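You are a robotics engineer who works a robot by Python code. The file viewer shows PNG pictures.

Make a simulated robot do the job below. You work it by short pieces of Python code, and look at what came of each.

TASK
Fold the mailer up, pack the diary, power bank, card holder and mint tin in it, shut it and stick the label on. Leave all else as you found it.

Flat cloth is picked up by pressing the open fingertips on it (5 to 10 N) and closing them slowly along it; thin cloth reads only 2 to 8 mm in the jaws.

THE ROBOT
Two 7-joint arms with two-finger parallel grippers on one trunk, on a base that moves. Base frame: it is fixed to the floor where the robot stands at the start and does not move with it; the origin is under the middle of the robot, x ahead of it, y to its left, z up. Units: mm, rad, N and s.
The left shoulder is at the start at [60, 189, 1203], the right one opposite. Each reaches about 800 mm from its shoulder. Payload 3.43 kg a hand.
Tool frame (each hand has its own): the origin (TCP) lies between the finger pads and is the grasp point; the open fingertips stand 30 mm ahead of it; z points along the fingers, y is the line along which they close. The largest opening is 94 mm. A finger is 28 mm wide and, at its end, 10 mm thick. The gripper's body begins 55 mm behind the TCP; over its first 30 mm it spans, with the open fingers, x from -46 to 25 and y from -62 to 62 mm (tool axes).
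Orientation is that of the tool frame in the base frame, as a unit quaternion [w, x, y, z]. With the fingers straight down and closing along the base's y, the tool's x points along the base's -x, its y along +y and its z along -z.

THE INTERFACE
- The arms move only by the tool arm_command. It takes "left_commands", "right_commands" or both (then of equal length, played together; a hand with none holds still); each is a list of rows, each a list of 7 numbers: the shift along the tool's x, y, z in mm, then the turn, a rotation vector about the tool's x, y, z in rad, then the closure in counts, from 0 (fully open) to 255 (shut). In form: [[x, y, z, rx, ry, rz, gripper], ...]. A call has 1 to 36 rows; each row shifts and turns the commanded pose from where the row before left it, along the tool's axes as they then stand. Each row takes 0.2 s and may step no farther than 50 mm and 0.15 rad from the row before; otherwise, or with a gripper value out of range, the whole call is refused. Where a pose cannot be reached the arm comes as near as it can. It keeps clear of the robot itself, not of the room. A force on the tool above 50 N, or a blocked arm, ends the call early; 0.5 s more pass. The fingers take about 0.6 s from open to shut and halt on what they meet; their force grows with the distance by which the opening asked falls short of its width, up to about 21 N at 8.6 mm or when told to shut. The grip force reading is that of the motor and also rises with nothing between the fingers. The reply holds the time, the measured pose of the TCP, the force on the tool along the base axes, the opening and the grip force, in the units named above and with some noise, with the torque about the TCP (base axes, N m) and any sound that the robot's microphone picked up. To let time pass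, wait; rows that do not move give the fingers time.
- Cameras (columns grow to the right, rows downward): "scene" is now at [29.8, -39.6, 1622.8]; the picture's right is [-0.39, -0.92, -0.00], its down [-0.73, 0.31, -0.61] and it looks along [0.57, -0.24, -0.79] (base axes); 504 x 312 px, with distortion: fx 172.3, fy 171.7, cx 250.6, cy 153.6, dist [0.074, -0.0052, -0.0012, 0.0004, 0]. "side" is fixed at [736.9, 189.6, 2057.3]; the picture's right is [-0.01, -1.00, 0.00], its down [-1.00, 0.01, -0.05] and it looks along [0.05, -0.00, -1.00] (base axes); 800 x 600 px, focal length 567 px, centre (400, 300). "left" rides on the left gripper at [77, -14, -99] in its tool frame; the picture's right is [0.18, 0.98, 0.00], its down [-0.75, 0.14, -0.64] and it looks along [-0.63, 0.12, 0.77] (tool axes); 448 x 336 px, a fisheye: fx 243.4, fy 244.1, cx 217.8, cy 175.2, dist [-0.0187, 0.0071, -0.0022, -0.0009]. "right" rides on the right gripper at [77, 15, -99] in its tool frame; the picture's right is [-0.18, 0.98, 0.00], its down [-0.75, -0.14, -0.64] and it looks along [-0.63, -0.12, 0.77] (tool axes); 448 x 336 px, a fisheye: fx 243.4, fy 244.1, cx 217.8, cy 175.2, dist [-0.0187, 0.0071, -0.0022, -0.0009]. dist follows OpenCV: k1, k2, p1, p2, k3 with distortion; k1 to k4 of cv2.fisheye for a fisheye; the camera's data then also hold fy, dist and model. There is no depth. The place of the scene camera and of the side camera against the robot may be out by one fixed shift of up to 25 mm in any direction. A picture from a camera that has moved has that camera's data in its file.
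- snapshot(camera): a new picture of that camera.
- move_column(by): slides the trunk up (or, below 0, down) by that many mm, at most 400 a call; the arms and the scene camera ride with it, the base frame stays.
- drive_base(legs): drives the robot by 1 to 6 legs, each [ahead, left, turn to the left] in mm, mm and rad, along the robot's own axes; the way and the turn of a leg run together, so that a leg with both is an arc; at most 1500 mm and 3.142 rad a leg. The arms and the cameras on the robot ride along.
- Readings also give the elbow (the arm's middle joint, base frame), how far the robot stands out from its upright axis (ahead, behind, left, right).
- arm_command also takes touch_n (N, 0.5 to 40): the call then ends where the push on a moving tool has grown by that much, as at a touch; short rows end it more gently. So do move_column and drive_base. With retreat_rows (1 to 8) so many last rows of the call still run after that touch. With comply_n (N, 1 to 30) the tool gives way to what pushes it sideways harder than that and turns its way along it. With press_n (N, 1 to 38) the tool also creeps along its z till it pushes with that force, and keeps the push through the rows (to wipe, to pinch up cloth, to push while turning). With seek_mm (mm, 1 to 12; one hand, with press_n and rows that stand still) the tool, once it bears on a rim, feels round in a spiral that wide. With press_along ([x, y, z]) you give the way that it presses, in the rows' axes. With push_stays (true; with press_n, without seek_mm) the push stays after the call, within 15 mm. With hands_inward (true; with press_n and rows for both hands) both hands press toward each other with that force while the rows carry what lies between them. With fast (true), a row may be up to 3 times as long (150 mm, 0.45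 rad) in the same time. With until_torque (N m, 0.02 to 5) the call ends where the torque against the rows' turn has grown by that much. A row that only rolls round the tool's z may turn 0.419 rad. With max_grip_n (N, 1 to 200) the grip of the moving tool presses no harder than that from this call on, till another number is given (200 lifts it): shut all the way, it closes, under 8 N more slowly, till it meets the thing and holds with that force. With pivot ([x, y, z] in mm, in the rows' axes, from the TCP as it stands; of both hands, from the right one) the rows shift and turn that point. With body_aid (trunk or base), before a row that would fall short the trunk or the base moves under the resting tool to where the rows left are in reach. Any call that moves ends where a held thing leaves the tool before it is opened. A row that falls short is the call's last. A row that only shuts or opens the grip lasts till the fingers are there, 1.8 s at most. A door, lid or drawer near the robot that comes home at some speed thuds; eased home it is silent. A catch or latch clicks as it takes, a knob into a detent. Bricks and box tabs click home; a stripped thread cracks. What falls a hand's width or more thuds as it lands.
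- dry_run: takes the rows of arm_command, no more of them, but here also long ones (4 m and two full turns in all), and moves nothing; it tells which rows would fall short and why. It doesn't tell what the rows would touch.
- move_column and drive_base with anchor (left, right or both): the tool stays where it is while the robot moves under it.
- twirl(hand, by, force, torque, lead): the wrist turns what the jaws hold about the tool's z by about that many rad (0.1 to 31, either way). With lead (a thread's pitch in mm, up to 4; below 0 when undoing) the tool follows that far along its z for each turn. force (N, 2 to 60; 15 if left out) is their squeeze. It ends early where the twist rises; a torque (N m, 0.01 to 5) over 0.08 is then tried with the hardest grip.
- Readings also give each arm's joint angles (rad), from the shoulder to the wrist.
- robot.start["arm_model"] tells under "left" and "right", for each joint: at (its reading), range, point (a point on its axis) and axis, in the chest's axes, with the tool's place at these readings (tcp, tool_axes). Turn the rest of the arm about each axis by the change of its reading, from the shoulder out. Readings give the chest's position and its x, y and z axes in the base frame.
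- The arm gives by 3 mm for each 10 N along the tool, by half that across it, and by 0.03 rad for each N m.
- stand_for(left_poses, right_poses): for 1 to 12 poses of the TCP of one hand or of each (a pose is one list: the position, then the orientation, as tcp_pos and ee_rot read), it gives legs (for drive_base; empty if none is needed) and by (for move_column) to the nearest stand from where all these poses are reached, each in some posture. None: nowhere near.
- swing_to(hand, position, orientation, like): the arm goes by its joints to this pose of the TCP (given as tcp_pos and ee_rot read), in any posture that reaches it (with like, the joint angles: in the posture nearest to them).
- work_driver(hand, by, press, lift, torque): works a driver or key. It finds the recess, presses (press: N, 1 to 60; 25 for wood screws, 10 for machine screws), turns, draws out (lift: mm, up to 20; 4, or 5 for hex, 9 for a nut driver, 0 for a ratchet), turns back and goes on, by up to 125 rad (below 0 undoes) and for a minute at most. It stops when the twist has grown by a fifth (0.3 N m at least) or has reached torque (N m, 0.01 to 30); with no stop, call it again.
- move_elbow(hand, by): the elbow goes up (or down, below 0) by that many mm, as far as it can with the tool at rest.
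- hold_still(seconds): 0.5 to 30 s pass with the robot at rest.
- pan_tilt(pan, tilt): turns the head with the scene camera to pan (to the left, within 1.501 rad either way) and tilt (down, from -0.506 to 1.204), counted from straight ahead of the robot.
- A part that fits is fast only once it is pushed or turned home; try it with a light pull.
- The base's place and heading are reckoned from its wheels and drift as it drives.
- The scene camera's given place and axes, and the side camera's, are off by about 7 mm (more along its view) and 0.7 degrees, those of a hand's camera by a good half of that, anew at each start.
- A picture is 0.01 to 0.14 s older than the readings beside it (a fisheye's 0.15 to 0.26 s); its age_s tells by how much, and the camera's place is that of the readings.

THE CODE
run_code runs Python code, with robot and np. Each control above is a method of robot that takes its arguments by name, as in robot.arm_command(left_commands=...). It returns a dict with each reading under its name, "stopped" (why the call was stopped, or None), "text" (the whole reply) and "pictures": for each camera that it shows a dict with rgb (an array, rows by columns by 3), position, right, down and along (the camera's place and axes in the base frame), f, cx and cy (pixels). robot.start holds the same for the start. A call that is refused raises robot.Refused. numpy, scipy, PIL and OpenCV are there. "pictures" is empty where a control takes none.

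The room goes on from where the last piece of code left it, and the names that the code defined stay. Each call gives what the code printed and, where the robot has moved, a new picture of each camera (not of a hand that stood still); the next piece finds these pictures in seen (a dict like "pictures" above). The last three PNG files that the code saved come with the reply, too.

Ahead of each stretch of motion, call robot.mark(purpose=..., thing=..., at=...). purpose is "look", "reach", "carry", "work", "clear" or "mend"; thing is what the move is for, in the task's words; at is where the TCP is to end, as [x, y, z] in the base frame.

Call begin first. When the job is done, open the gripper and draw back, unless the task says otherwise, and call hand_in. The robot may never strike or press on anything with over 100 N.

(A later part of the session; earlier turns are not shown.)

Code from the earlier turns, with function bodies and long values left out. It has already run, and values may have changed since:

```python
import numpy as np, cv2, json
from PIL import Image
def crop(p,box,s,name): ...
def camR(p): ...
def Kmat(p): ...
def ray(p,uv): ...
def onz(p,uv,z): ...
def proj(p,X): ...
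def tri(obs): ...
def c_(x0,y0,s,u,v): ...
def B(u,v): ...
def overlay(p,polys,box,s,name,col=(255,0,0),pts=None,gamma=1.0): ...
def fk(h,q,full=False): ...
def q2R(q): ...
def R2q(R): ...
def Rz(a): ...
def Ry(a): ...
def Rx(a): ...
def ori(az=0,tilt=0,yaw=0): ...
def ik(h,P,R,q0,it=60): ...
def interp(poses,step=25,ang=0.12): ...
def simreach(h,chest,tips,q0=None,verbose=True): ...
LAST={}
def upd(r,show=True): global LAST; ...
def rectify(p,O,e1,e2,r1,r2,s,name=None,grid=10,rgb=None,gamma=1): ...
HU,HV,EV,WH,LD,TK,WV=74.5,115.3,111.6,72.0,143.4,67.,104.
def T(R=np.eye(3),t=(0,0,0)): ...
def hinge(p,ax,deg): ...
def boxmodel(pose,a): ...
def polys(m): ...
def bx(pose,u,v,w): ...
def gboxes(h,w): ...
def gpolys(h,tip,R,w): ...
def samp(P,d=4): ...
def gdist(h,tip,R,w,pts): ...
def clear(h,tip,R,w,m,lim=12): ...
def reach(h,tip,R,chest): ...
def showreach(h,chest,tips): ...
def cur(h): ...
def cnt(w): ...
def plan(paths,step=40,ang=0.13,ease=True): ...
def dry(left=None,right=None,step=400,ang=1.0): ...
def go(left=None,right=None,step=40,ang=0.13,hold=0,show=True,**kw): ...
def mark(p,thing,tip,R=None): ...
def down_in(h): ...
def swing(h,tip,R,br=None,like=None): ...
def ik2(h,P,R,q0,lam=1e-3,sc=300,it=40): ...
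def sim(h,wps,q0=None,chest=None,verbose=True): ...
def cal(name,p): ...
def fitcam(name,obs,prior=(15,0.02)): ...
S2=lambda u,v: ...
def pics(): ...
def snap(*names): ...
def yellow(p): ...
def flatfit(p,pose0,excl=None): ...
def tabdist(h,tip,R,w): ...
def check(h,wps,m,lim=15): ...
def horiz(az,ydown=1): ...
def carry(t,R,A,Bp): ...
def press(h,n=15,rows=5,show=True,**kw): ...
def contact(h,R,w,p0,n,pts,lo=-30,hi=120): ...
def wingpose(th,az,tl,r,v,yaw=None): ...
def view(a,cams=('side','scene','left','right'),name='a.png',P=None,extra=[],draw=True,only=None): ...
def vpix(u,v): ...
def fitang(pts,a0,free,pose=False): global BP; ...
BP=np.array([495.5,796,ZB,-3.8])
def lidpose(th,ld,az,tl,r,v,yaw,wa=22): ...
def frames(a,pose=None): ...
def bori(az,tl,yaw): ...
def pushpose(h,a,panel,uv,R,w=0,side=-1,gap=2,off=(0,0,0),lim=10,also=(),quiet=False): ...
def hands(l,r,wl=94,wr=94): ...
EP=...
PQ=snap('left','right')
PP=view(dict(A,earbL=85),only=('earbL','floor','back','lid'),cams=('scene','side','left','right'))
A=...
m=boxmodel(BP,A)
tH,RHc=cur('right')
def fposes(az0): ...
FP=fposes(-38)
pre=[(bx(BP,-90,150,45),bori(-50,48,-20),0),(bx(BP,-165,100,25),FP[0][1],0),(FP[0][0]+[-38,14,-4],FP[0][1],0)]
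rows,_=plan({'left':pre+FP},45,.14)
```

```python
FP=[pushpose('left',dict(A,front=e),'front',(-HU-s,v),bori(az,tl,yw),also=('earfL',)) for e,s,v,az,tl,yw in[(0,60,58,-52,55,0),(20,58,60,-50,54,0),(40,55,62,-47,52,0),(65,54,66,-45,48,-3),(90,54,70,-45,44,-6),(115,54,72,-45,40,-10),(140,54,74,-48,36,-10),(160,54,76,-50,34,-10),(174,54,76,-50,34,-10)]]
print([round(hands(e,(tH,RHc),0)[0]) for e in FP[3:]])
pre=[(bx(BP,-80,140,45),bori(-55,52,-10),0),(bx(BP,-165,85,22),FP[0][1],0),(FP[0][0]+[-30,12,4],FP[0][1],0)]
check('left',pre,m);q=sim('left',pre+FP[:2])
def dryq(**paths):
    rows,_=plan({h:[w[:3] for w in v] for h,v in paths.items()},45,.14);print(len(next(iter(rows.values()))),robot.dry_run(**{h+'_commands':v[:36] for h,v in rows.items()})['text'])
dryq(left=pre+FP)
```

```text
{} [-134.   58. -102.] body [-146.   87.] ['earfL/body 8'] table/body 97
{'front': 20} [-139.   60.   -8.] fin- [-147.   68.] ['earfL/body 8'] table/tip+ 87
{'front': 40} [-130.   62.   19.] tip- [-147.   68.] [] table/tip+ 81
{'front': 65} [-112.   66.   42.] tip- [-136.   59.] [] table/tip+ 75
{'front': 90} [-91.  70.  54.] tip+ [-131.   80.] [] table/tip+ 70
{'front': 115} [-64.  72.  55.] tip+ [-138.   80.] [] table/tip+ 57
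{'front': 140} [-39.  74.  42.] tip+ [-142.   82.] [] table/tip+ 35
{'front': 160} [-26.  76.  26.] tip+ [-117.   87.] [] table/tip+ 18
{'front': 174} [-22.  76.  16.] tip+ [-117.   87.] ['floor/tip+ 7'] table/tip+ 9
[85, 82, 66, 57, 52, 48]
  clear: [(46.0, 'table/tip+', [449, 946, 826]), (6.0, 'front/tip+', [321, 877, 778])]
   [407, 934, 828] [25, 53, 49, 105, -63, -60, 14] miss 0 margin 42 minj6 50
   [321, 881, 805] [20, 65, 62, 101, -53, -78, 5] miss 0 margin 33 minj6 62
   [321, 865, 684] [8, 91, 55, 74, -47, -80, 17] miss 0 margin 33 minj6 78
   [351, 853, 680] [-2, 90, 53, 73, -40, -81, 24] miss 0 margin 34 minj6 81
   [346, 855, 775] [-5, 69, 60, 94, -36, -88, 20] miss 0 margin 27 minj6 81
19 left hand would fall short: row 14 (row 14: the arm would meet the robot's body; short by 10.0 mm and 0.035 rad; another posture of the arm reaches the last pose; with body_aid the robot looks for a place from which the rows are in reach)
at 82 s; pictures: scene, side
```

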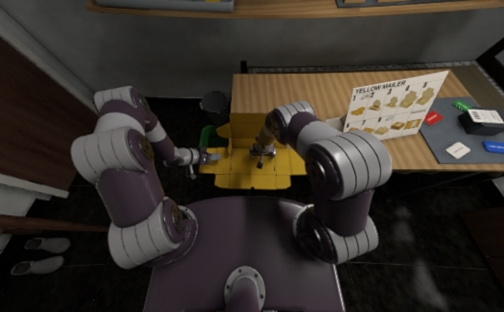

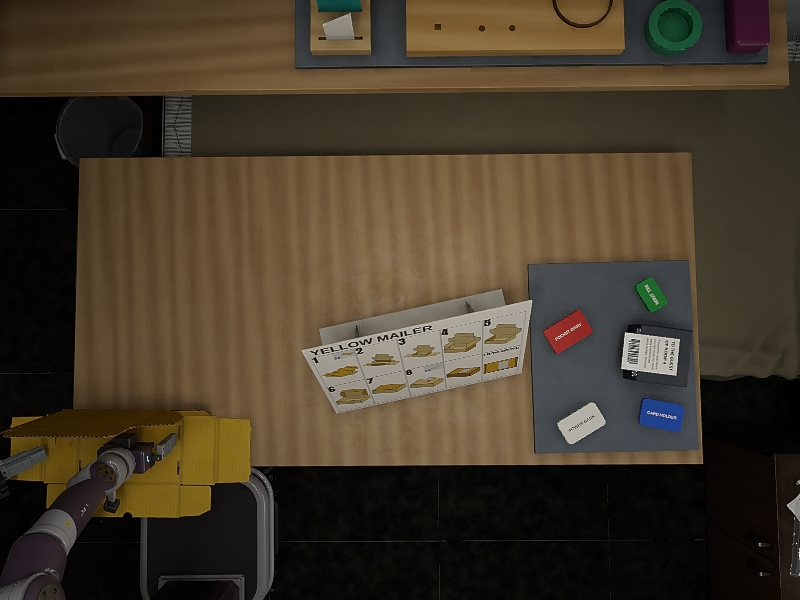

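```python
mark('reach','mailer front wall',bx(BP,-75,165,40),cur('left')[1])
r=upd(robot.drive_base(legs=[[-80,0,0]],anchor='right'));print(r['robot x, y, heading'],r['chest position'])
tH,RHc=cur('right')
FP=[pushpose('left',dict(A,front=e),'front',(-HU-s,v),bori(az,tl,yw),also=('earfL',)) for e,s,v,az,tl,yw in[(0,58,66,-28,54,-20),(20,56,66,-30,53,-20),(40,55,66,-33,51,-18),(65,54,68,-38,48,-15),(90,54,70,-42,44,-12),(115,54,72,-45,40,-10),(140,54,74,-48,36,-10),(160,54,76,-50,34,-10),(174,54,76,-50,34,-10)]]
pre=[(bx(BP,-160,105,25),bori(-38,52,-20),0),(FP[0][0]+[-32,12,8],FP[0][1],0)]
check('left',pre,m);q=sim('left',pre+FP[:2])
dryq(left=pre+FP)
```

```text
t 84.5 stopped: None
left tip [411.9 958.8 823.5] dir [0.33, -0.66, -0.67] F [0.0, 0.2, 0.4] T [0.02, 0.01, 0.0] w 0.0 gf 15.9 q [21, 56, 35, 96, -79, -49, 29]
right tip [512.2 747.5 785.4] dir [0.17, -0.0, -0.99] F [-3.0, -4.1, 19.1] T [-0.15, 0.26, 0.02] w 94.0 gf 0.1 q [-16, 50, 53, 49, -8, 20, 25]
[2.3, 818.3, 0.006] [-0.3, 820.4, 1201.0]
{} [-132.   66.  -35.] fin+ [-146.   92.] [] table/tip+ 81
{'front': 20} [-136.   66.   -5.] fin+ [-147.   90.] [] table/tip+ 85
{'front': 40} [-129.   66.   21.] fin+ [-147.   90.] [] table/tip+ 83
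{'front': 65} [-113.   68.   42.] tip+ [-129.   75.] [] table/tip+ 78
{'front': 90} [-91.  70.  54.] tip+ [-133.   77.] [] table/tip+ 71
{'front': 115} [-64.  72.  55.] tip+ [-138.   80.] [] table/tip+ 57
{'front': 140} [-39.  74.  42.] tip+ [-142.   82.] [] table/tip+ 35
{'front': 160} [-26.  76.  26.] tip+ [-117.   87.] [] table/tip+ 18
{'front': 174} [-22.  76.  16.] tip+ [-117.   87.] ['floor/tip+ 7'] table/tip+ 9
  clear: [(64.0, 'table/tip+', [400, 951, 821]), (6.0, 'front/tip+', [322, 880, 769])]
   [326, 901, 808] [3, 55, 62, 100, -33, -81, -6] miss 0 margin 33 minj6 50
   [321, 873, 756] [-25, 68, 63, 86, -4, -91, 5] miss 0 margin 24 minj6 83
   [353, 861, 748] [-24, 68, 60, 84, -4, -85, 5] miss 0 margin 25 minj6 85
   [350, 861, 778] [-22, 61, 61, 91, -8, -85, 5] miss 0 margin 30 minj6 85
14 every row is in reach
at 85 s; pictures: scene, left, side
```

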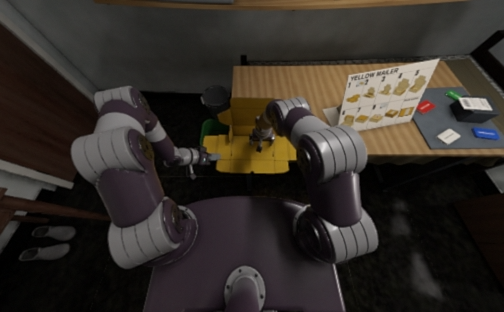

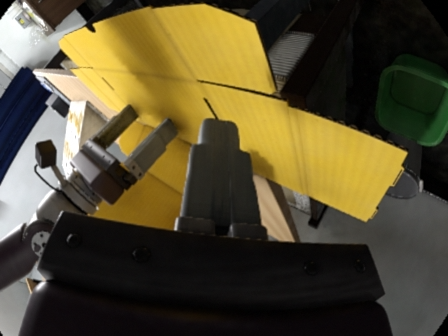

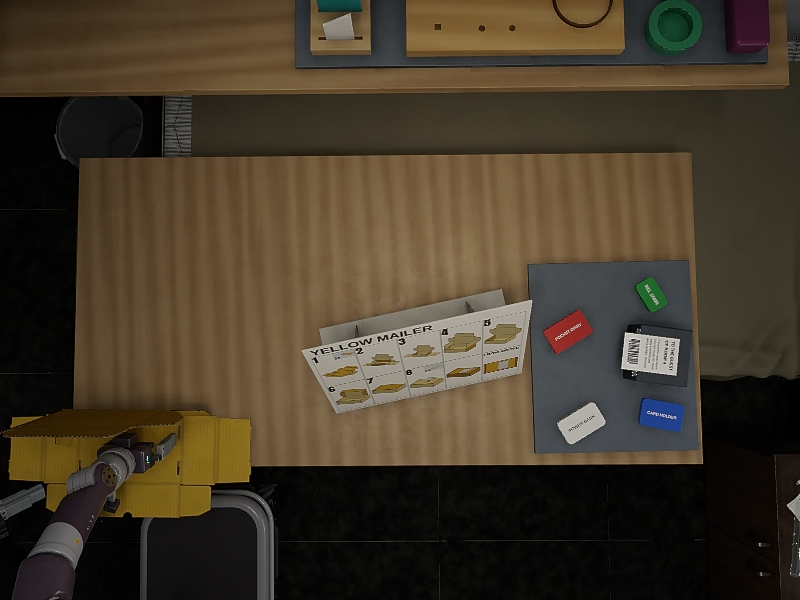

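```python
mark('work','mailer: hold the floor panel down',tH,RHc)
r=press('right',28,rows=4,show=False)
pre=[(bx(BP,-165,105,25),bori(-38,52,-20),0),(FP[0][0]+[-38,12,6],FP[0][1],0),(FP[0][0]+[-3,0,-3],FP[0][1],0,18)]
mark('reach','mailer front wall',FP[0][0],FP[0][1])
r=go(left=pre,show=False)
mark('work','mailer: fold the front wall up',FP[-1][0],FP[-1][1])
r=go(left=FP[1:7],step=9,ang=0.08,hold=3)
PP=view(dict(A,front=140),only=('earf','floor','front'))
```

```text
t 92.6 stopped: None
left tip [446.7 867.6 825.5] dir [0.38, -0.45, -0.81] F [-3.9, -1.0, 0.8] T [-0.01, 0.07, -0.07] w 0.0 gf 16.1 q [-7, 48, 37, 98, -41, -38, 35]
right tip [514.5 748.5 784.5] dir [0.17, -0.01, -0.99] F [-1.0, 0.0, 25.9] T [-0.19, 0.31, -0.44] w 94.0 gf 0.1 q [-16, 50, 53, 49, -8, 20, 26]
  > left joints allow a turn about the tool's z of: [4.189, -2.443]
at 93 s; pictures: scene, left, side, a.png
```

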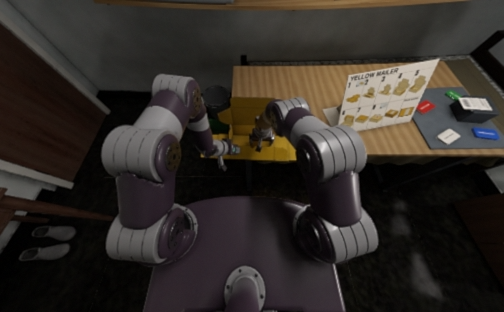

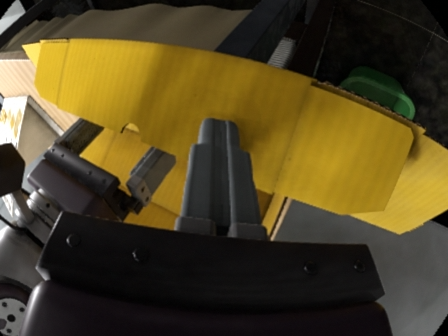

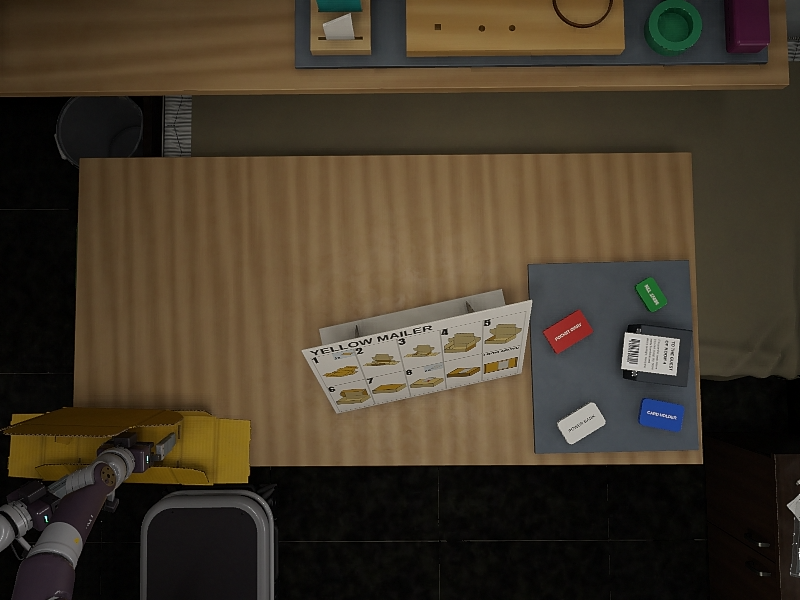

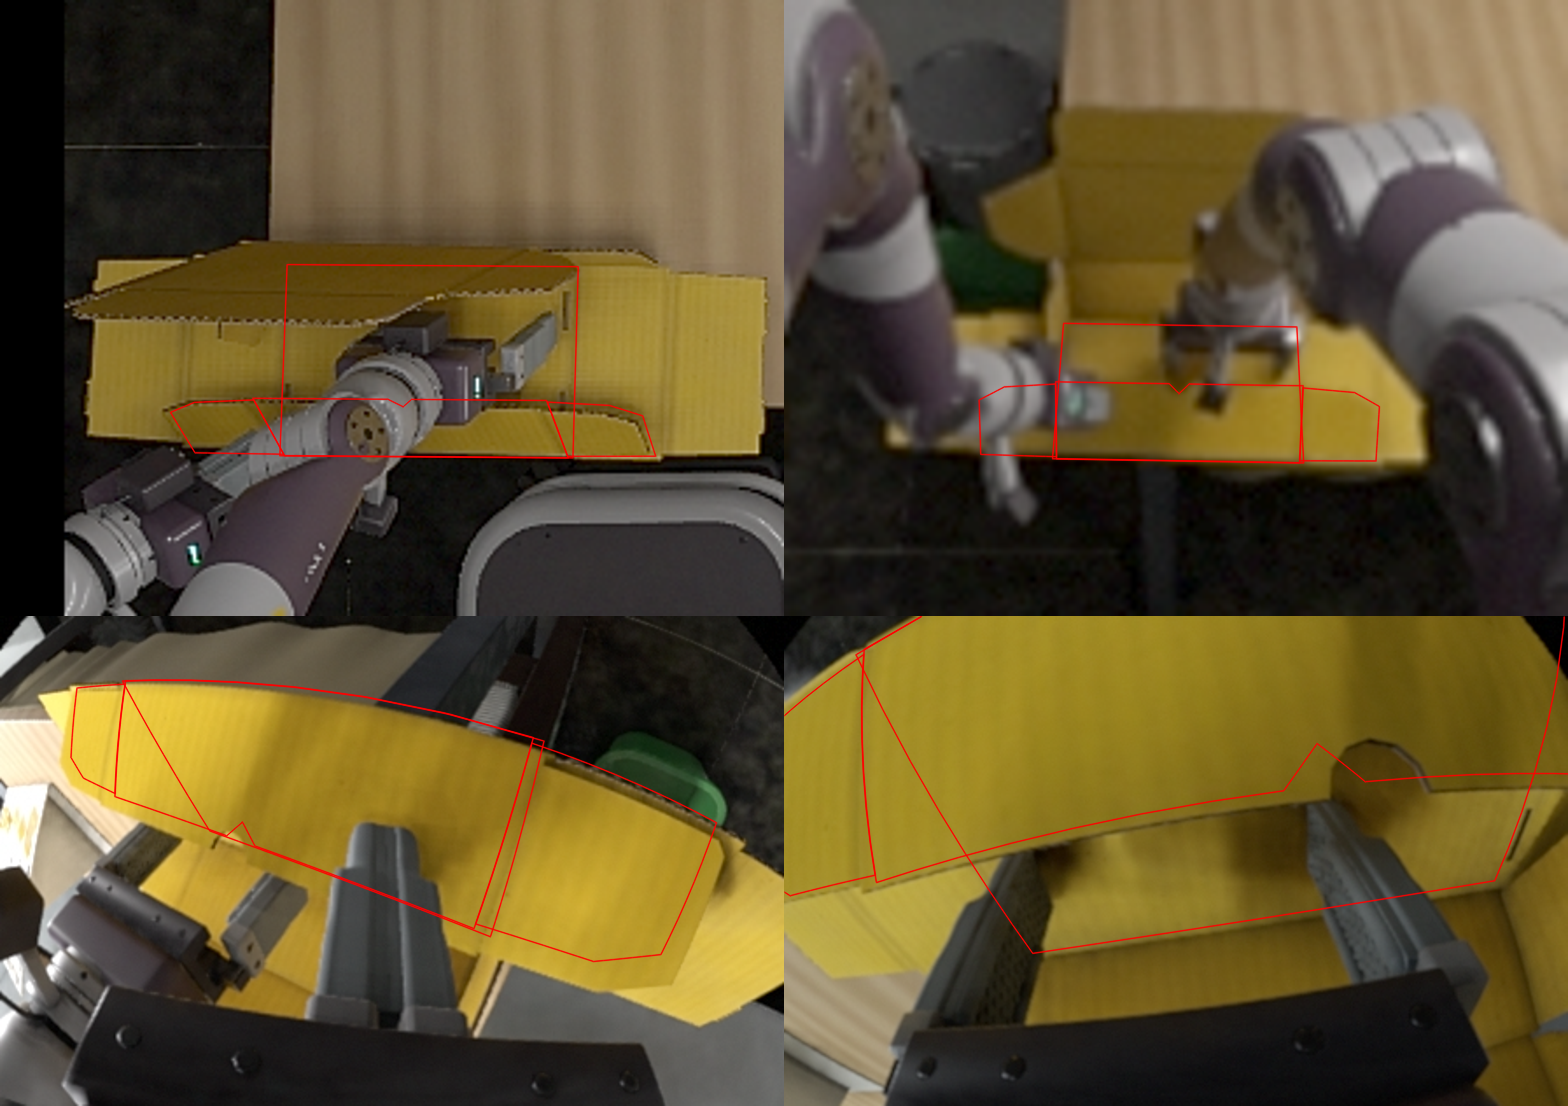

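```python
a=fitang([('inL',2,98,261),('inL',1,87,434),('inR',2,767,279),('inR',1,759,454),('earfL',2,164,410),('earfR',2,641,419),('earfL',2,667,985),('earfL',3,594,990),('front',2,478,951),('front',1,533,752),('front',6,875,888),('floor',2,1503,886),('inL',2,701,1026)],dict(A,front=138),['front','earfL'],pose=True)
FP=[pushpose('left',dict(A,front=e),'front',(-HU-s,v),bori(az,tl,yw),also=('earfL',)) for e,s,v,az,tl,yw in[(148,55,75,-49,35,-10),(160,55,76,-50,34,-10),(172,55,76,-50,34,-10)]]
r=go(left=FP,step=5,ang=0.08,hold=6,touch_n=22)
PQ=view(dict(A,front=170),only=('earf','floor','front'),cams=('left','right'))
```

```text
{'front': 136.7, 'earfL': -3.4} pose [487.3 794.1 783.   -2.4] res [1.8 1.9 0.6 1.1 1.8 2.8 5.7 5.  4.1 2.3 1.1 6.5 6.2]
{'front': 148} [-32.  75.  36.] tip+ [-144.   82.] [] table/tip+ 28
{'front': 160} [-25.  76.  26.] tip+ [-117.   87.] [] table/tip+ 18
{'front': 172} [-21.  76.  18.] tip+ [-118.   87.] ['floor/tip+ 8'] table/tip+ 10
t 95.0 stopped: stopped in row 9 (left hand): the force on the tool changed by as much as was asked; the commanded pose now lies on the row's line, as far along as the tool got
left tip [462.7 870.7 812.4] dir [0.35, -0.46, -0.82] F [-6.0, -1.5, 4.9] T [-0.03, 0.02, -0.05] w 0.0 gf 16.6 q [-6, 53, 33, 94, -47, -35, 40]
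right tip [514.8 748.9 784.3] dir [0.17, -0.01, -0.99] F [-0.4, -2.6, 29.2] T [-0.17, 0.28, -0.48] w 94.0 gf 0.1 q [-16, 50, 52, 48, -9, 20, 26]
  > left joints allow a turn about the tool's z of: [4.363, -2.269]
  > stopped in row 9 (left hand): the force on the tool changed by as much as was asked; the commanded pose now lies on the row's line, as far along as the tool got
at 95 s; pictures: scene, left, side, a.png
```

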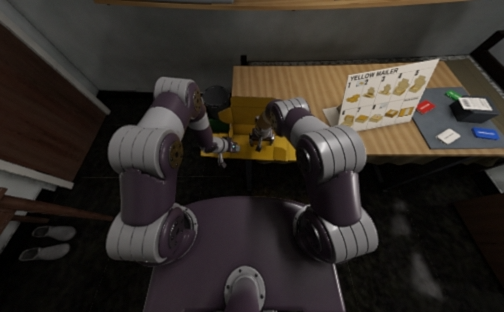

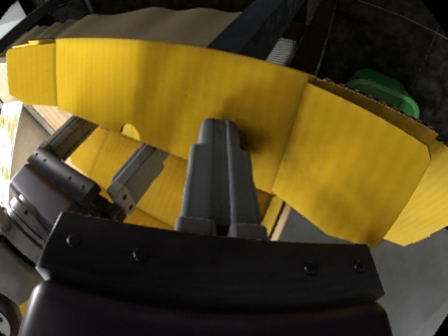

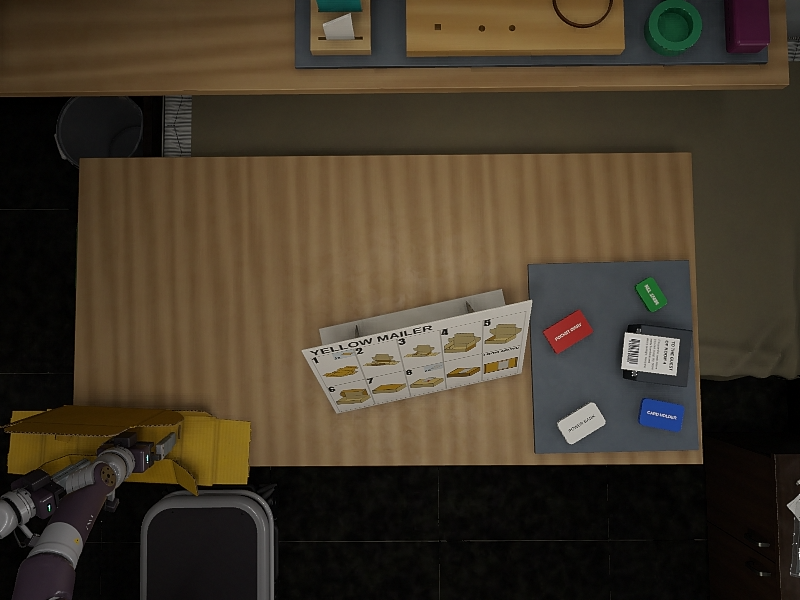

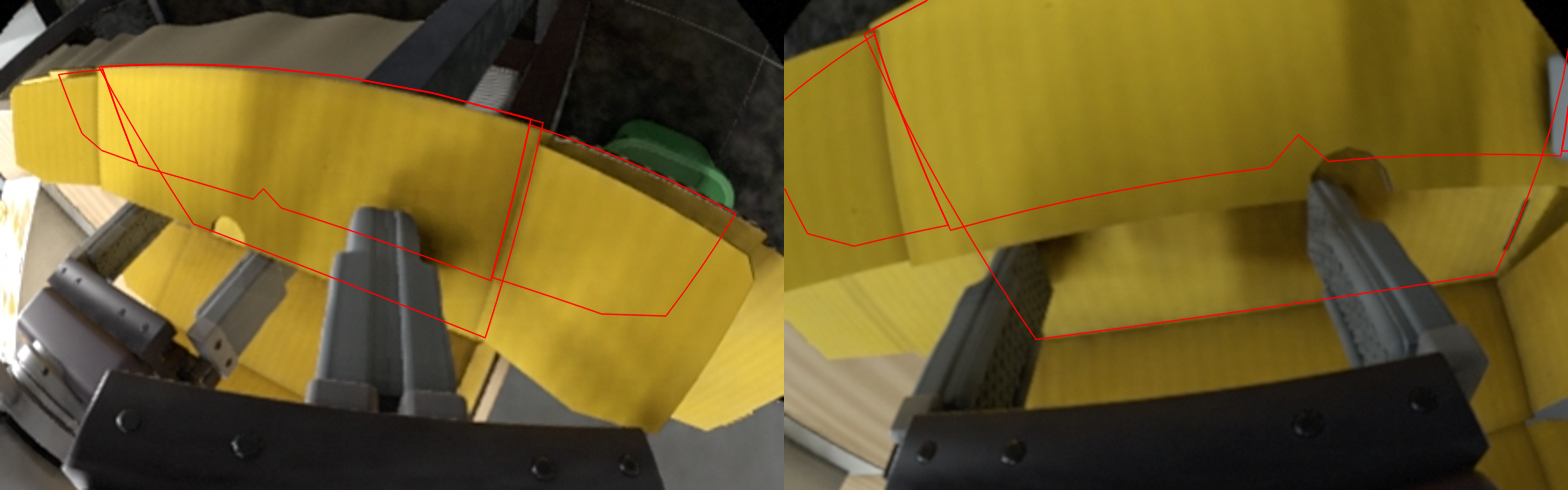

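```python
RP=[pushpose('left',dict(A,front=e),'front',(-HU-s,v),bori(az,tl,yw),quiet=True) for e,s,v,az,tl,yw in[(135,54,74,-46,35,-10),(110,54,72,-42,38,-10),(85,54,72,-38,40,-12),(62,56,74,-35,42,-14)]]
mark('clear','mailer front wall',RP[-1][0],RP[-1][1])
r=go(left=RP,step=16,ang=0.1,hold=2)
PP=view(dict(A,front=80),draw=False)
```

```text
t 97.1 stopped: None
left tip [376.5 870.9 821. ] dir [0.53, -0.4, -0.75] F [-0.6, 0.3, -0.2] T [0.0, 0.01, -0.04] w 0.0 gf 16.6 q [-13, 44, 54, 103, -18, -61, 11]
right tip [515.  748.9 784.3] dir [0.17, -0.01, -0.99] F [-2.2, -1.4, 28.9] T [-0.17, 0.31, -0.44] w 94.0 gf 0.1 q [-16, 50, 52, 48, -9, 20, 26]
  > left joints allow a turn about the tool's z of: [3.142, -2.793]
at 97 s; pictures: scene, left, side, a.png
```

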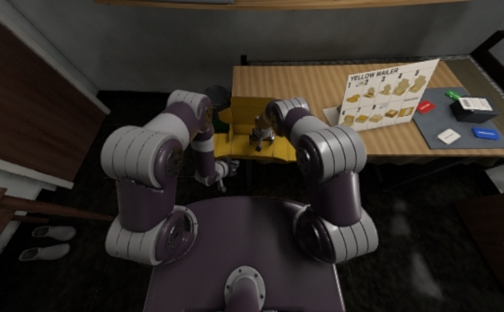

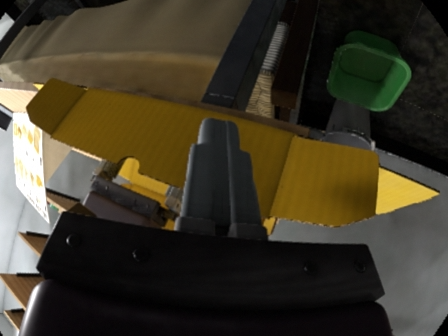

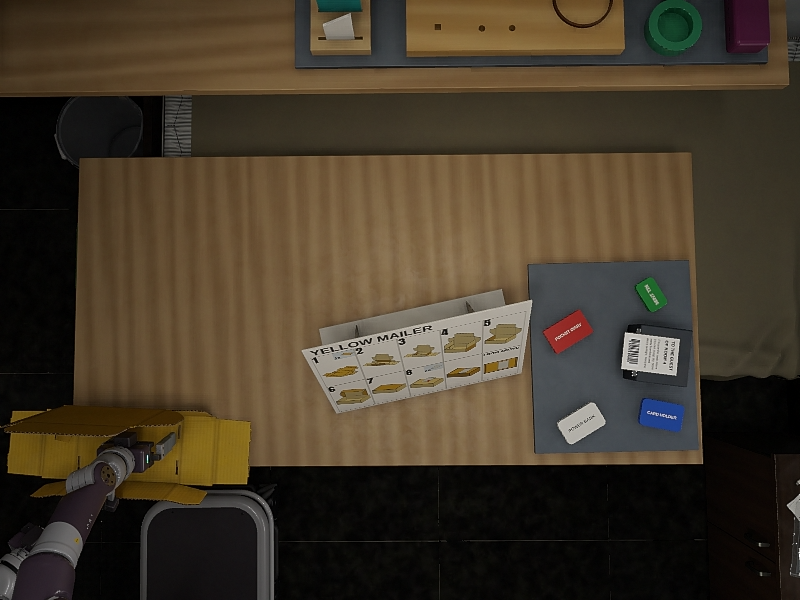

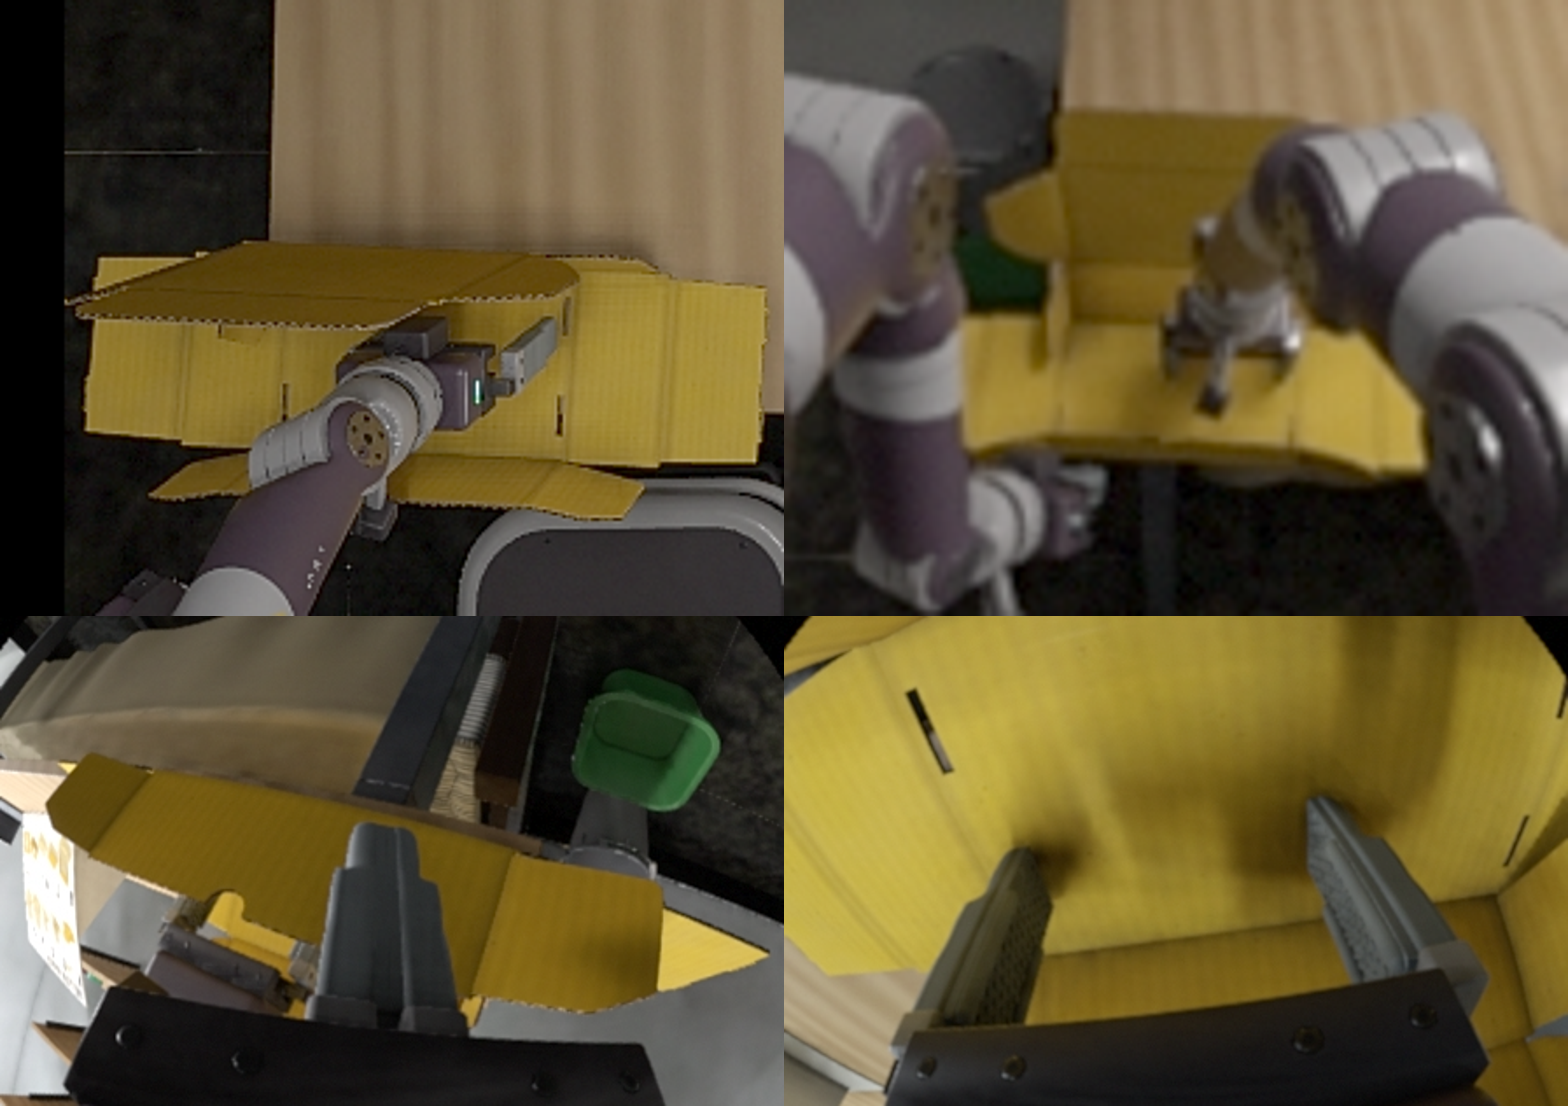

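```python
A=fitang([('inL',2,98,258),('inL',1,85,430),('inR',2,766,287),('inR',1,756,463),('earfL',2,150,496),('earfR',2,626,519),('earfR',1,644,485),('front',6,541,505),('slot-1R',1,559,435),('slot-1L',0,286,384),
('earfL',1,662,882),('earfL',2,658,992),('earfL',3,580,1011),('front',2,473,1000),('front',1,515,852),('earfR',1,91,755),('earfR',2,47,805),('front',6,90,855),('front',0,150,770),('inL',1,769,956),
('slot-1R',1,912,691),('slot-1R',0,948,772),('floor',2,1497,895),('lid',0,527,254),('lid',1,246,241),('lid',3,428,303),('wingR',5,548,296),('wingL',5,64,302),('earbL',2,219,337)],dict(A,front=72,earfL=-15,earfR=-20),['front','earfL','earfR','back','lid','earbL'],pose=True)
t,R=cur('left');print(clear('left',t,R,0,boxmodel(BP,A),20))
```

```text
{'front': 78.6, 'earfL': -13.6, 'earfR': -12.5, 'back': 72.1, 'lid': 22.7, 'earbL': 82.5} pose [489.1 795.8 783.   -3.4] res [ 1.8  3.5  0.7  0.7  3.2  4.4  0.5 17.1  1.8  0.3  3.3  4.8  2.   3.5  2.5  2.6  1.9  2.5  6.1  4.8  0.6  0.2  2.7  1.3  5.1  7.3  2.1  1.4  0.3]
['front/tip+ 19']
at 97 s; pictures: none, as the robot has not moved
```

```python
A.update(front=78.6,earfL=-13,earfR=-13,back=72,lid=23,earbL=82,wingL=19,wingR=0);m=boxmodel(BP,A);tH,RHc=cur('right')
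EP=[pushpose('left',dict(A,earfL=e,front=fr),'earfL',(-HU-hh,EV+s),bori(az,tl,yw)) for e,fr,s,hh,az,tl,yw in[(-13,79,50,24,-40,42,-14),(15,83,50,22,-45,42,-16),(45,85,50,20,-55,40,-20),(75,84,50,18,-70,38,-25),(100,82,50,17,-82,36,-30),(125,79,50,16,-92,34,-30),(145,76,51,16,-98,33,-30),(157,74,52,16,-100,33,-30)]]
print([hands(e,(tH,RHc),0) for e in EP[-3:]])
pre=[(bx(BP,-128,125,32),EP[0][1],0),(EP[0][0]+[-9,0,0],EP[0][1],0)]
check('left',pre,m);q=sim('left',pre+EP)
dryq(left=pre+EP)
```

```text
{'front': 79} [-108.  156.   18.] tip+ [-102.  166.] [] table/tip- 64
{'front': 83, 'earfL': 15} [-79. 164.  22.] tip+ [-99. 173.] [] table/tip- 52
{'front': 85, 'earfL': 45} [-52. 158.  22.] tip- [-105.  160.] [] table/tip- 39
{'front': 84, 'earfL': 75} [-32. 140.  23.] tip- [-102.  166.] [] table/tip- 26
{'front': 82, 'earfL': 100} [-26. 116.  24.] tip- [-100.  171.] [] table/tip+ 17
{'front': 79, 'earfL': 125} [-30.  93.  25.] tip- [-94. 149.] [] table/tip+ 18
{'front': 76, 'earfL': 145} [-37.  79.  26.] tip- [-96. 155.] [] table/tip+ 20
{'front': 74, 'earfL': 157} [-44.  70.  25.] tip- [-98. 158.] [] table/tip+ 20
[(70.71509642092256, 'tip-'), (56.15104564213433, 'body'), (47.66924076196491, 'body')]
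  clear: [(71.0, 'table/tip+', [377, 948, 806]), (11.0, 'earfL/tip+', [382, 958, 801])]
   [369, 928, 815] [8, 46, 53, 103, -38, -58, 6] miss 0 margin 41 minj6 58
   [382, 958, 801] [15, 50, 51, 99, -45, -54, 6] miss 0 margin 43 minj6 54
   [391, 958, 801] [14, 50, 50, 98, -45, -53, 7] miss 0 margin 45 minj6 53
   [420, 964, 805] [16, 52, 43, 95, -55, -47, 16] miss 0 margin 47 minj6 47
   [446, 957, 805] [14, 56, 33, 92, -70, -40, 32] miss 0 margin 53 minj6 40
   [465, 937, 806] [10, 63, 21, 88, -93, -38, 57] miss 0 margin 47 minj6 38
   [470, 913, 807] [6, 68, 14, 86, -108, -38, 73] miss 0 margin 40 minj6 37
   [464, 891, 808] [2, 70, 10, 85, -118, -39, 88] miss 0 margin 36 minj6 38
   [457, 877, 809] [-1, 70, 8, 85, -122, -39, 95] miss 0 margin 34 minj6 39
   [449, 869, 808] [-2, 70, 9, 85, -122, -39, 96] miss 0 margin 35 minj6 39
12 every row is in reach
at 97 s; pictures: scene, side
```

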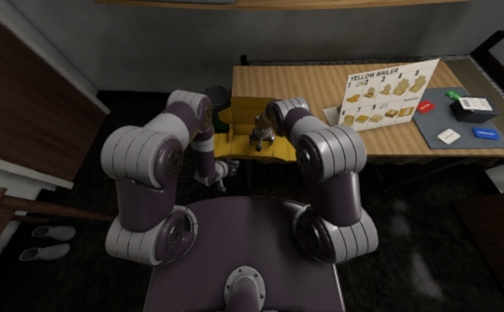

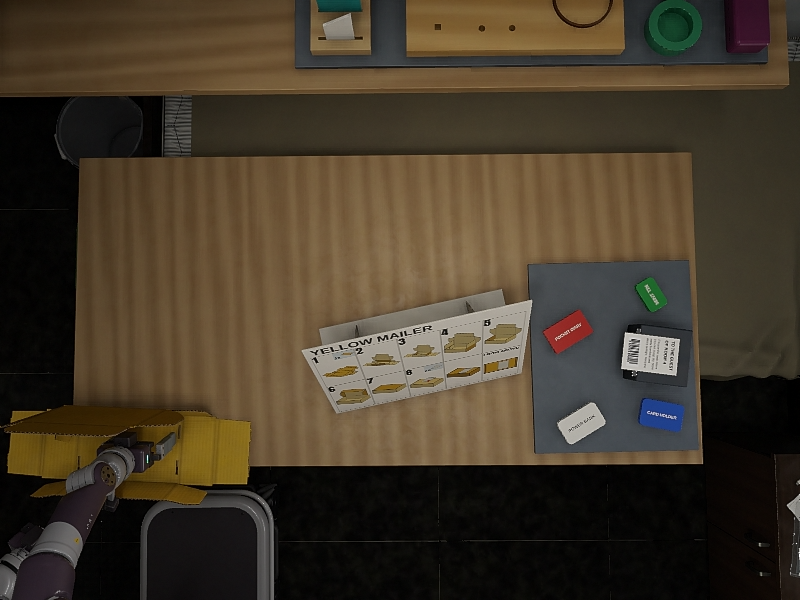

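```python
EP[-1]=pushpose('left',dict(A,earfL=150,front=75),'earfL',(-HU-16,EV+52),bori(-99,33,-30))
mark('reach','mailer front left ear',EP[0][0],EP[0][1])
r=go(left=pre,show=False)
mark('work','mailer: fold the front left ear in',EP[-1][0],EP[-1][1])
r=go(left=EP[1:],step=9,ang=0.09,hold=4)
mark('clear','mailer front left ear',bx(BP,-20,125,105),bori(-60,28,-15))
r=go(left=[EP[5],(EP[4][0]+[4,6,12],EP[4][1],0),(bx(BP,-20,135,60),bori(-72,32,-22),0),(bx(BP,-20,125,105),bori(-60,28,-15),0)],step=22,hold=1)
PP=view(dict(A,earfL=80),only=('earfL','floor','front'),cams=('side','left'))
```

```text
{'front': 75, 'earfL': 150} [-40.  75.  26.] tip- [-98. 156.] [] table/tip+ 20
t 104.5 stopped: None
left tip [454.8 871.9 808.8] dir [-0.12, -0.53, -0.84] F [1.2, 0.3, 0.7] T [-0.02, -0.01, 0.03] w 0.0 gf 16.5 q [-2, 70, 9, 85, -122, -39, 96]
right tip [515.  749.  784.3] dir [0.17, -0.01, -0.99] F [-2.4, -1.4, 27.1] T [-0.15, 0.3, -0.37] w 94.1 gf 0.0 q [-16, 50, 52, 49, -8, 20, 26]
  > left joints allow a turn about the tool's z of: [4.887, -1.222]
t 106.7 stopped: None
left tip [476.3 922.  886.9] dir [0.21, -0.43, -0.88] F [-0.5, -0.2, -0.2] T [0.0, 0.02, 0.02] w 0.0 gf 16.9 q [2, 46, 18, 103, -91, -25, 74]
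right tip [515.1 749.1 784.3] dir [0.17, -0.0, -0.99] F [-2.6, -2.1, 28.4] T [-0.18, 0.34, -0.38] w 94.1 gf 0.1 q [-16, 50, 52, 49, -8, 20, 26]
  > left joints allow a turn about the tool's z of: [5.061, -1.745]
at 107 s; pictures: scene, left, side, a.png
```

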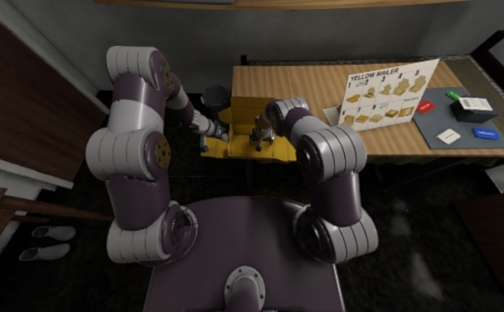

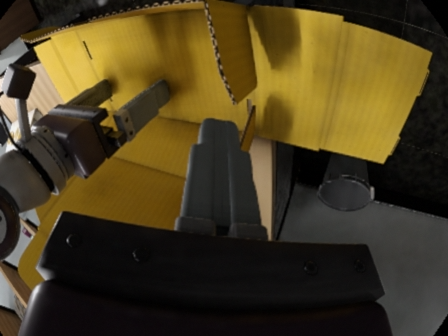

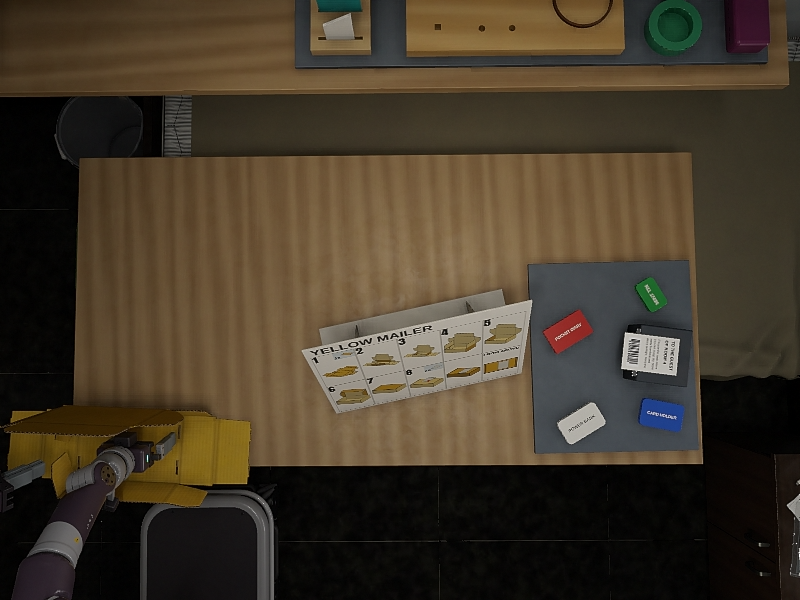

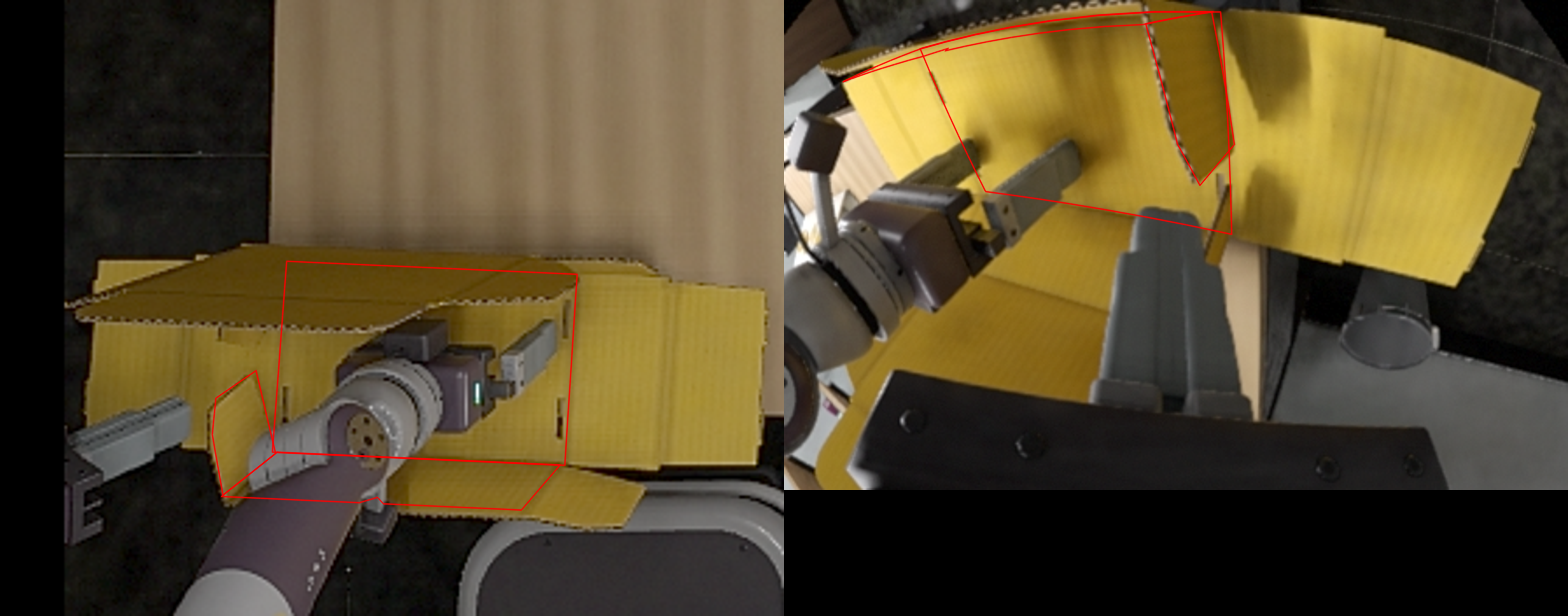

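```python
A.update(front=74,earfL=80);m=boxmodel(BP,A);tH,RHc=cur('right');tl,Rl=cur('left')
RHL=bori(0,25,0);thL=bx(BP,16,56,5.9)
EPf=[pushpose('right',dict(A,earfR=e,front=fr),'earfR',(-HU-hh,-EV-s),bori(-az,tl_,-yw)) for e,fr,s,hh,az,tl_,yw in[(-13,74,50,30,-40,42,-14),(15,82,50,30,-45,42,-16),(45,85,50,28,-55,40,-20),(75,84,50,27,-70,38,-25),(100,83,50,26,-82,36,-30),(125,82,50,19,-92,34,-30),(148,81,52,12,-98,33,-30)]]
Rw=[(tH+[0,0,30],RHc,80,25),(bx(BP,5,-100,85),bori(25,22,8),40),(bx(BP,-70,-150,105),bori(38,36,12),0),(bx(BP,-130,-160,65),EPf[0][1],0),(EPf[0][0]+[-10,0,0],EPf[0][1],0)]
Lw=[(tl,Rl,0),(bx(BP,-15,105,105),bori(-35,26,-8),30),(bx(BP,-12,62,95),RHL,66),(thL+[-8,0,22],RHL,70),(thL+[0,0,1],RHL,70,8)]
check('right',Rw,m);check('left',Lw,m);print([round(hands(l,r_,70,94)[0]) for l,r_ in zip(Lw,Rw)],[round(hands((thL,RHL),e,70,0)[0]) for e in EPf[-3:]])
print(clear('left',thL,RHL,70,{k:v for k,v in boxmodel(BP,dict(A,back=90,front=90)).items() if k!='floor'},20))
EPb=[pushpose('right',dict(A,earbR=e,back=bk),'earbR',(HU+hh,-EV-s),bori(-az,tl_,-yw)) for e,bk,s,hh,az,tl_,yw in[(0,72,46,30,-70,55,-40),(25,80,44,30,-70,54,-40),(50,83,47,28,-70,52,-38),(75,83,49,27,-66,50,-33),(100,82,50,26,-60,49,-25),(125,81,50,20,-52,49,-15),(148,80,52,14,-45,50,-5)]]
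print([round(hands((thL,RHL),e,70,0)[0]) for e in EPb[-3:]])
mid=[EPf[5],(EPf[4][0]+[4,-6,10],EPf[4][1],0),(bx(BP,0,-170,45),bori(78,44,33),0),(bx(BP,60,-212,45),bori(72,52,38),0),(bx(BP,125,-205,35),EPb[0][1],0),(EPb[0][0]+[12,-3,0],EPb[0][1],0)]
q=sim('left',Lw);print();q=sim('right',Rw+EPf+mid+EPb)
```

```text
{} [-111. -156.   21.] tip- [-106. -166.] [] table/tip- 68
{'front': 82, 'earfR': 15} [ -80. -164.   29.] tip- [-107. -171.] [] table/tip- 48
{'front': 85, 'earfR': 45} [ -53. -158.   30.] tip+ [-113. -160.] [] table/tip- 31
{'front': 84, 'earfR': 75} [ -33. -140.   31.] tip+ [-111. -166.] [] table/tip- 24
{'front': 83, 'earfR': 100} [ -27. -116.   32.] tip+ [-109. -171.] [] table/tip- 24
{'front': 82, 'earfR': 125} [-29. -93.  26.] tip+ [ -98. -149.] [] table/tip- 19
{'front': 81, 'earfR': 148} [-35. -76.  18.] tip+ [ -91. -156.] [] table/tip- 13
  clear: [(14.0, 'floor/tip-', [515, 749, 799]), (16.0, 'table/tip-', [515, 749, 799]), (9.0, 'earfR/tip-', [354, 645, 826])]
  clear: [(3.0, 'table/tip-', [508, 851, 790]), (1.0, 'floor/tip-', [508, 851, 790]), (3.0, 'earfL/body', [508, 851, 790]), (15.0, 'front/cam', [508, 851, 790]), (15.0, 'earbL/fin+', [508, 851, 790]), (14.0, 'outL/tip+', [508, 851, 790])]
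[67, 102, 102, 129, 130] [104, 79, 59]
['earfL/body 5', 'earbL/fin+ 13', 'outL/tip+ 14']
{} [ 118. -158.   17.] fin+ [ 111. -181.] [] table/tip- 6
{'back': 80, 'earbR': 25} [  81. -161.   29.] fin+ [ 111. -181.] [] table/tip- 18
{'back': 83, 'earbR': 50} [  51. -152.   31.] tip+ [  95. -170.] [] table/tip- 20
{'back': 83, 'earbR': 75} [  34. -135.   32.] tip+ [ 114. -157.] [] table/tip- 21
{'back': 82, 'earbR': 100} [  27. -115.   33.] tip+ [ 114. -160.] [] table/tip- 22
{'back': 81, 'earbR': 125} [ 30. -93.  27.] tip+ [ 109. -162.] ['earfR/cam -6'] table/tip- 16
{'back': 80, 'earbR': 148} [ 41. -73.  20.] tip+ [ 103. -166.] ['floor/tip- 7', 'front/cam -7', 'earfR/cam -14'] table/tip- 9
[113, 91, 67]
   [476, 922, 887] [2, 46, 18, 102, -91, -25, 74] miss 0 margin 44 minj6 25
   [480, 901, 888] [-8, 33, 37, 96, -54, -16, 52] miss 0 margin 45 minj6 16
   [481, 858, 878] [-24, 8, 95, 42, -36, 15, 55] miss 0 margin 0 minj6 2
   [500, 851, 811] [-24, 29, 92, 26, -41, 13, 59] miss 0 margin 0 minj6 13
   [508, 851, 790] [-24, 37, 88, 22, -42, 13, 59] miss 0 margin 4 minj6 13

   [515, 749, 814] [-16, 45, 53, 52, -7, 22, 24] miss 0 margin 33 minj6 21
   [488, 696, 868] [-5, 11, 88, 51, 34, 11, -32] miss 0 margin 7 minj6 8
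   [410, 650, 888] [14, -7, 95, 77, 110, 28, -129] miss 0 margin 0 minj6 12
   [350, 644, 848] [27, 6, 95, 82, 120, 44, -159] miss 0 margin 0 minj6 30
   [359, 647, 804] [25, 21, 95, 70, 124, 45, -161] miss 0 margin 0 minj6 44
   [369, 647, 804] [24, 22, 94, 69, 124, 44, -160] miss 0 margin 1 minj6 44
   [399, 637, 812] [24, 26, 85, 69, 113, 42, -150] miss 0 margin 3 minj6 42
   [427, 641, 813] [22, 34, 72, 68, 99, 39, -135] miss 0 margin 13 minj6 39
   [448, 658, 814] [18, 43, 57, 68, 80, 38, -116] miss 0 margin 17 minj6 38
   [456, 682, 815] [13, 49, 48, 68, 68, 39, -103] miss 0 margin 16 minj6 38
   [454, 705, 809] [9, 53, 42, 68, 60, 40, -90] miss 0 margin 15 minj6 39
   [449, 722, 801] [5, 56, 39, 68, 57, 40, -84] miss 0 margin 15 minj6 40
   [454, 705, 809] [9, 53, 42, 68, 60, 40, -90] miss 0 margin 15 minj6 40
   [460, 676, 825] [14, 48, 46, 69, 66, 40, -101] miss 0 margin 15 minj6 40
   [479, 626, 828] [24, 55, 43, 61, 63, 50, -108] miss 0 margin 5 minj6 42
   [536, 581, 828] [28, 84, -5, 79, 69, 55, -120] miss 21 margin 0 minj6 52
   [602, 584, 818] [24, 90, -5, 64, 71, 55, -115] miss 48 margin 0 minj6 55
   [610, 629, 800] [20, 95, -5, 59, 73, 55, -113] miss 44 margin 0 minj6 55
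   [598, 632, 800] [20, 93, -5, 62, 74, 55, -115] miss 29 margin 0 minj6 55
   [560, 631, 812] [22, 92, -12, 78, 76, 55, -123] miss 22 margin 0 minj6 55
   [531, 641, 814] [22, 88, -11, 87, 79, 53, -128] miss 6 margin 0 minj6 53
   [515, 659, 815] [20, 84, -9, 96, 90, 49, -135] miss 0 margin 3 minj6 49
   [509, 679, 816] [16, 81, -6, 103, 105, 48, -141] miss 0 margin 6 minj6 48
   [514, 701, 810] [11, 80, -4, 106, 122, 50, -145] miss 0 margin 5 minj6 48
   [525, 720, 803] [6, 81, -3, 106, 135, 53, -144] miss 0 margin 2 minj6 51
at 107 s; pictures: none, as the robot has not moved
```

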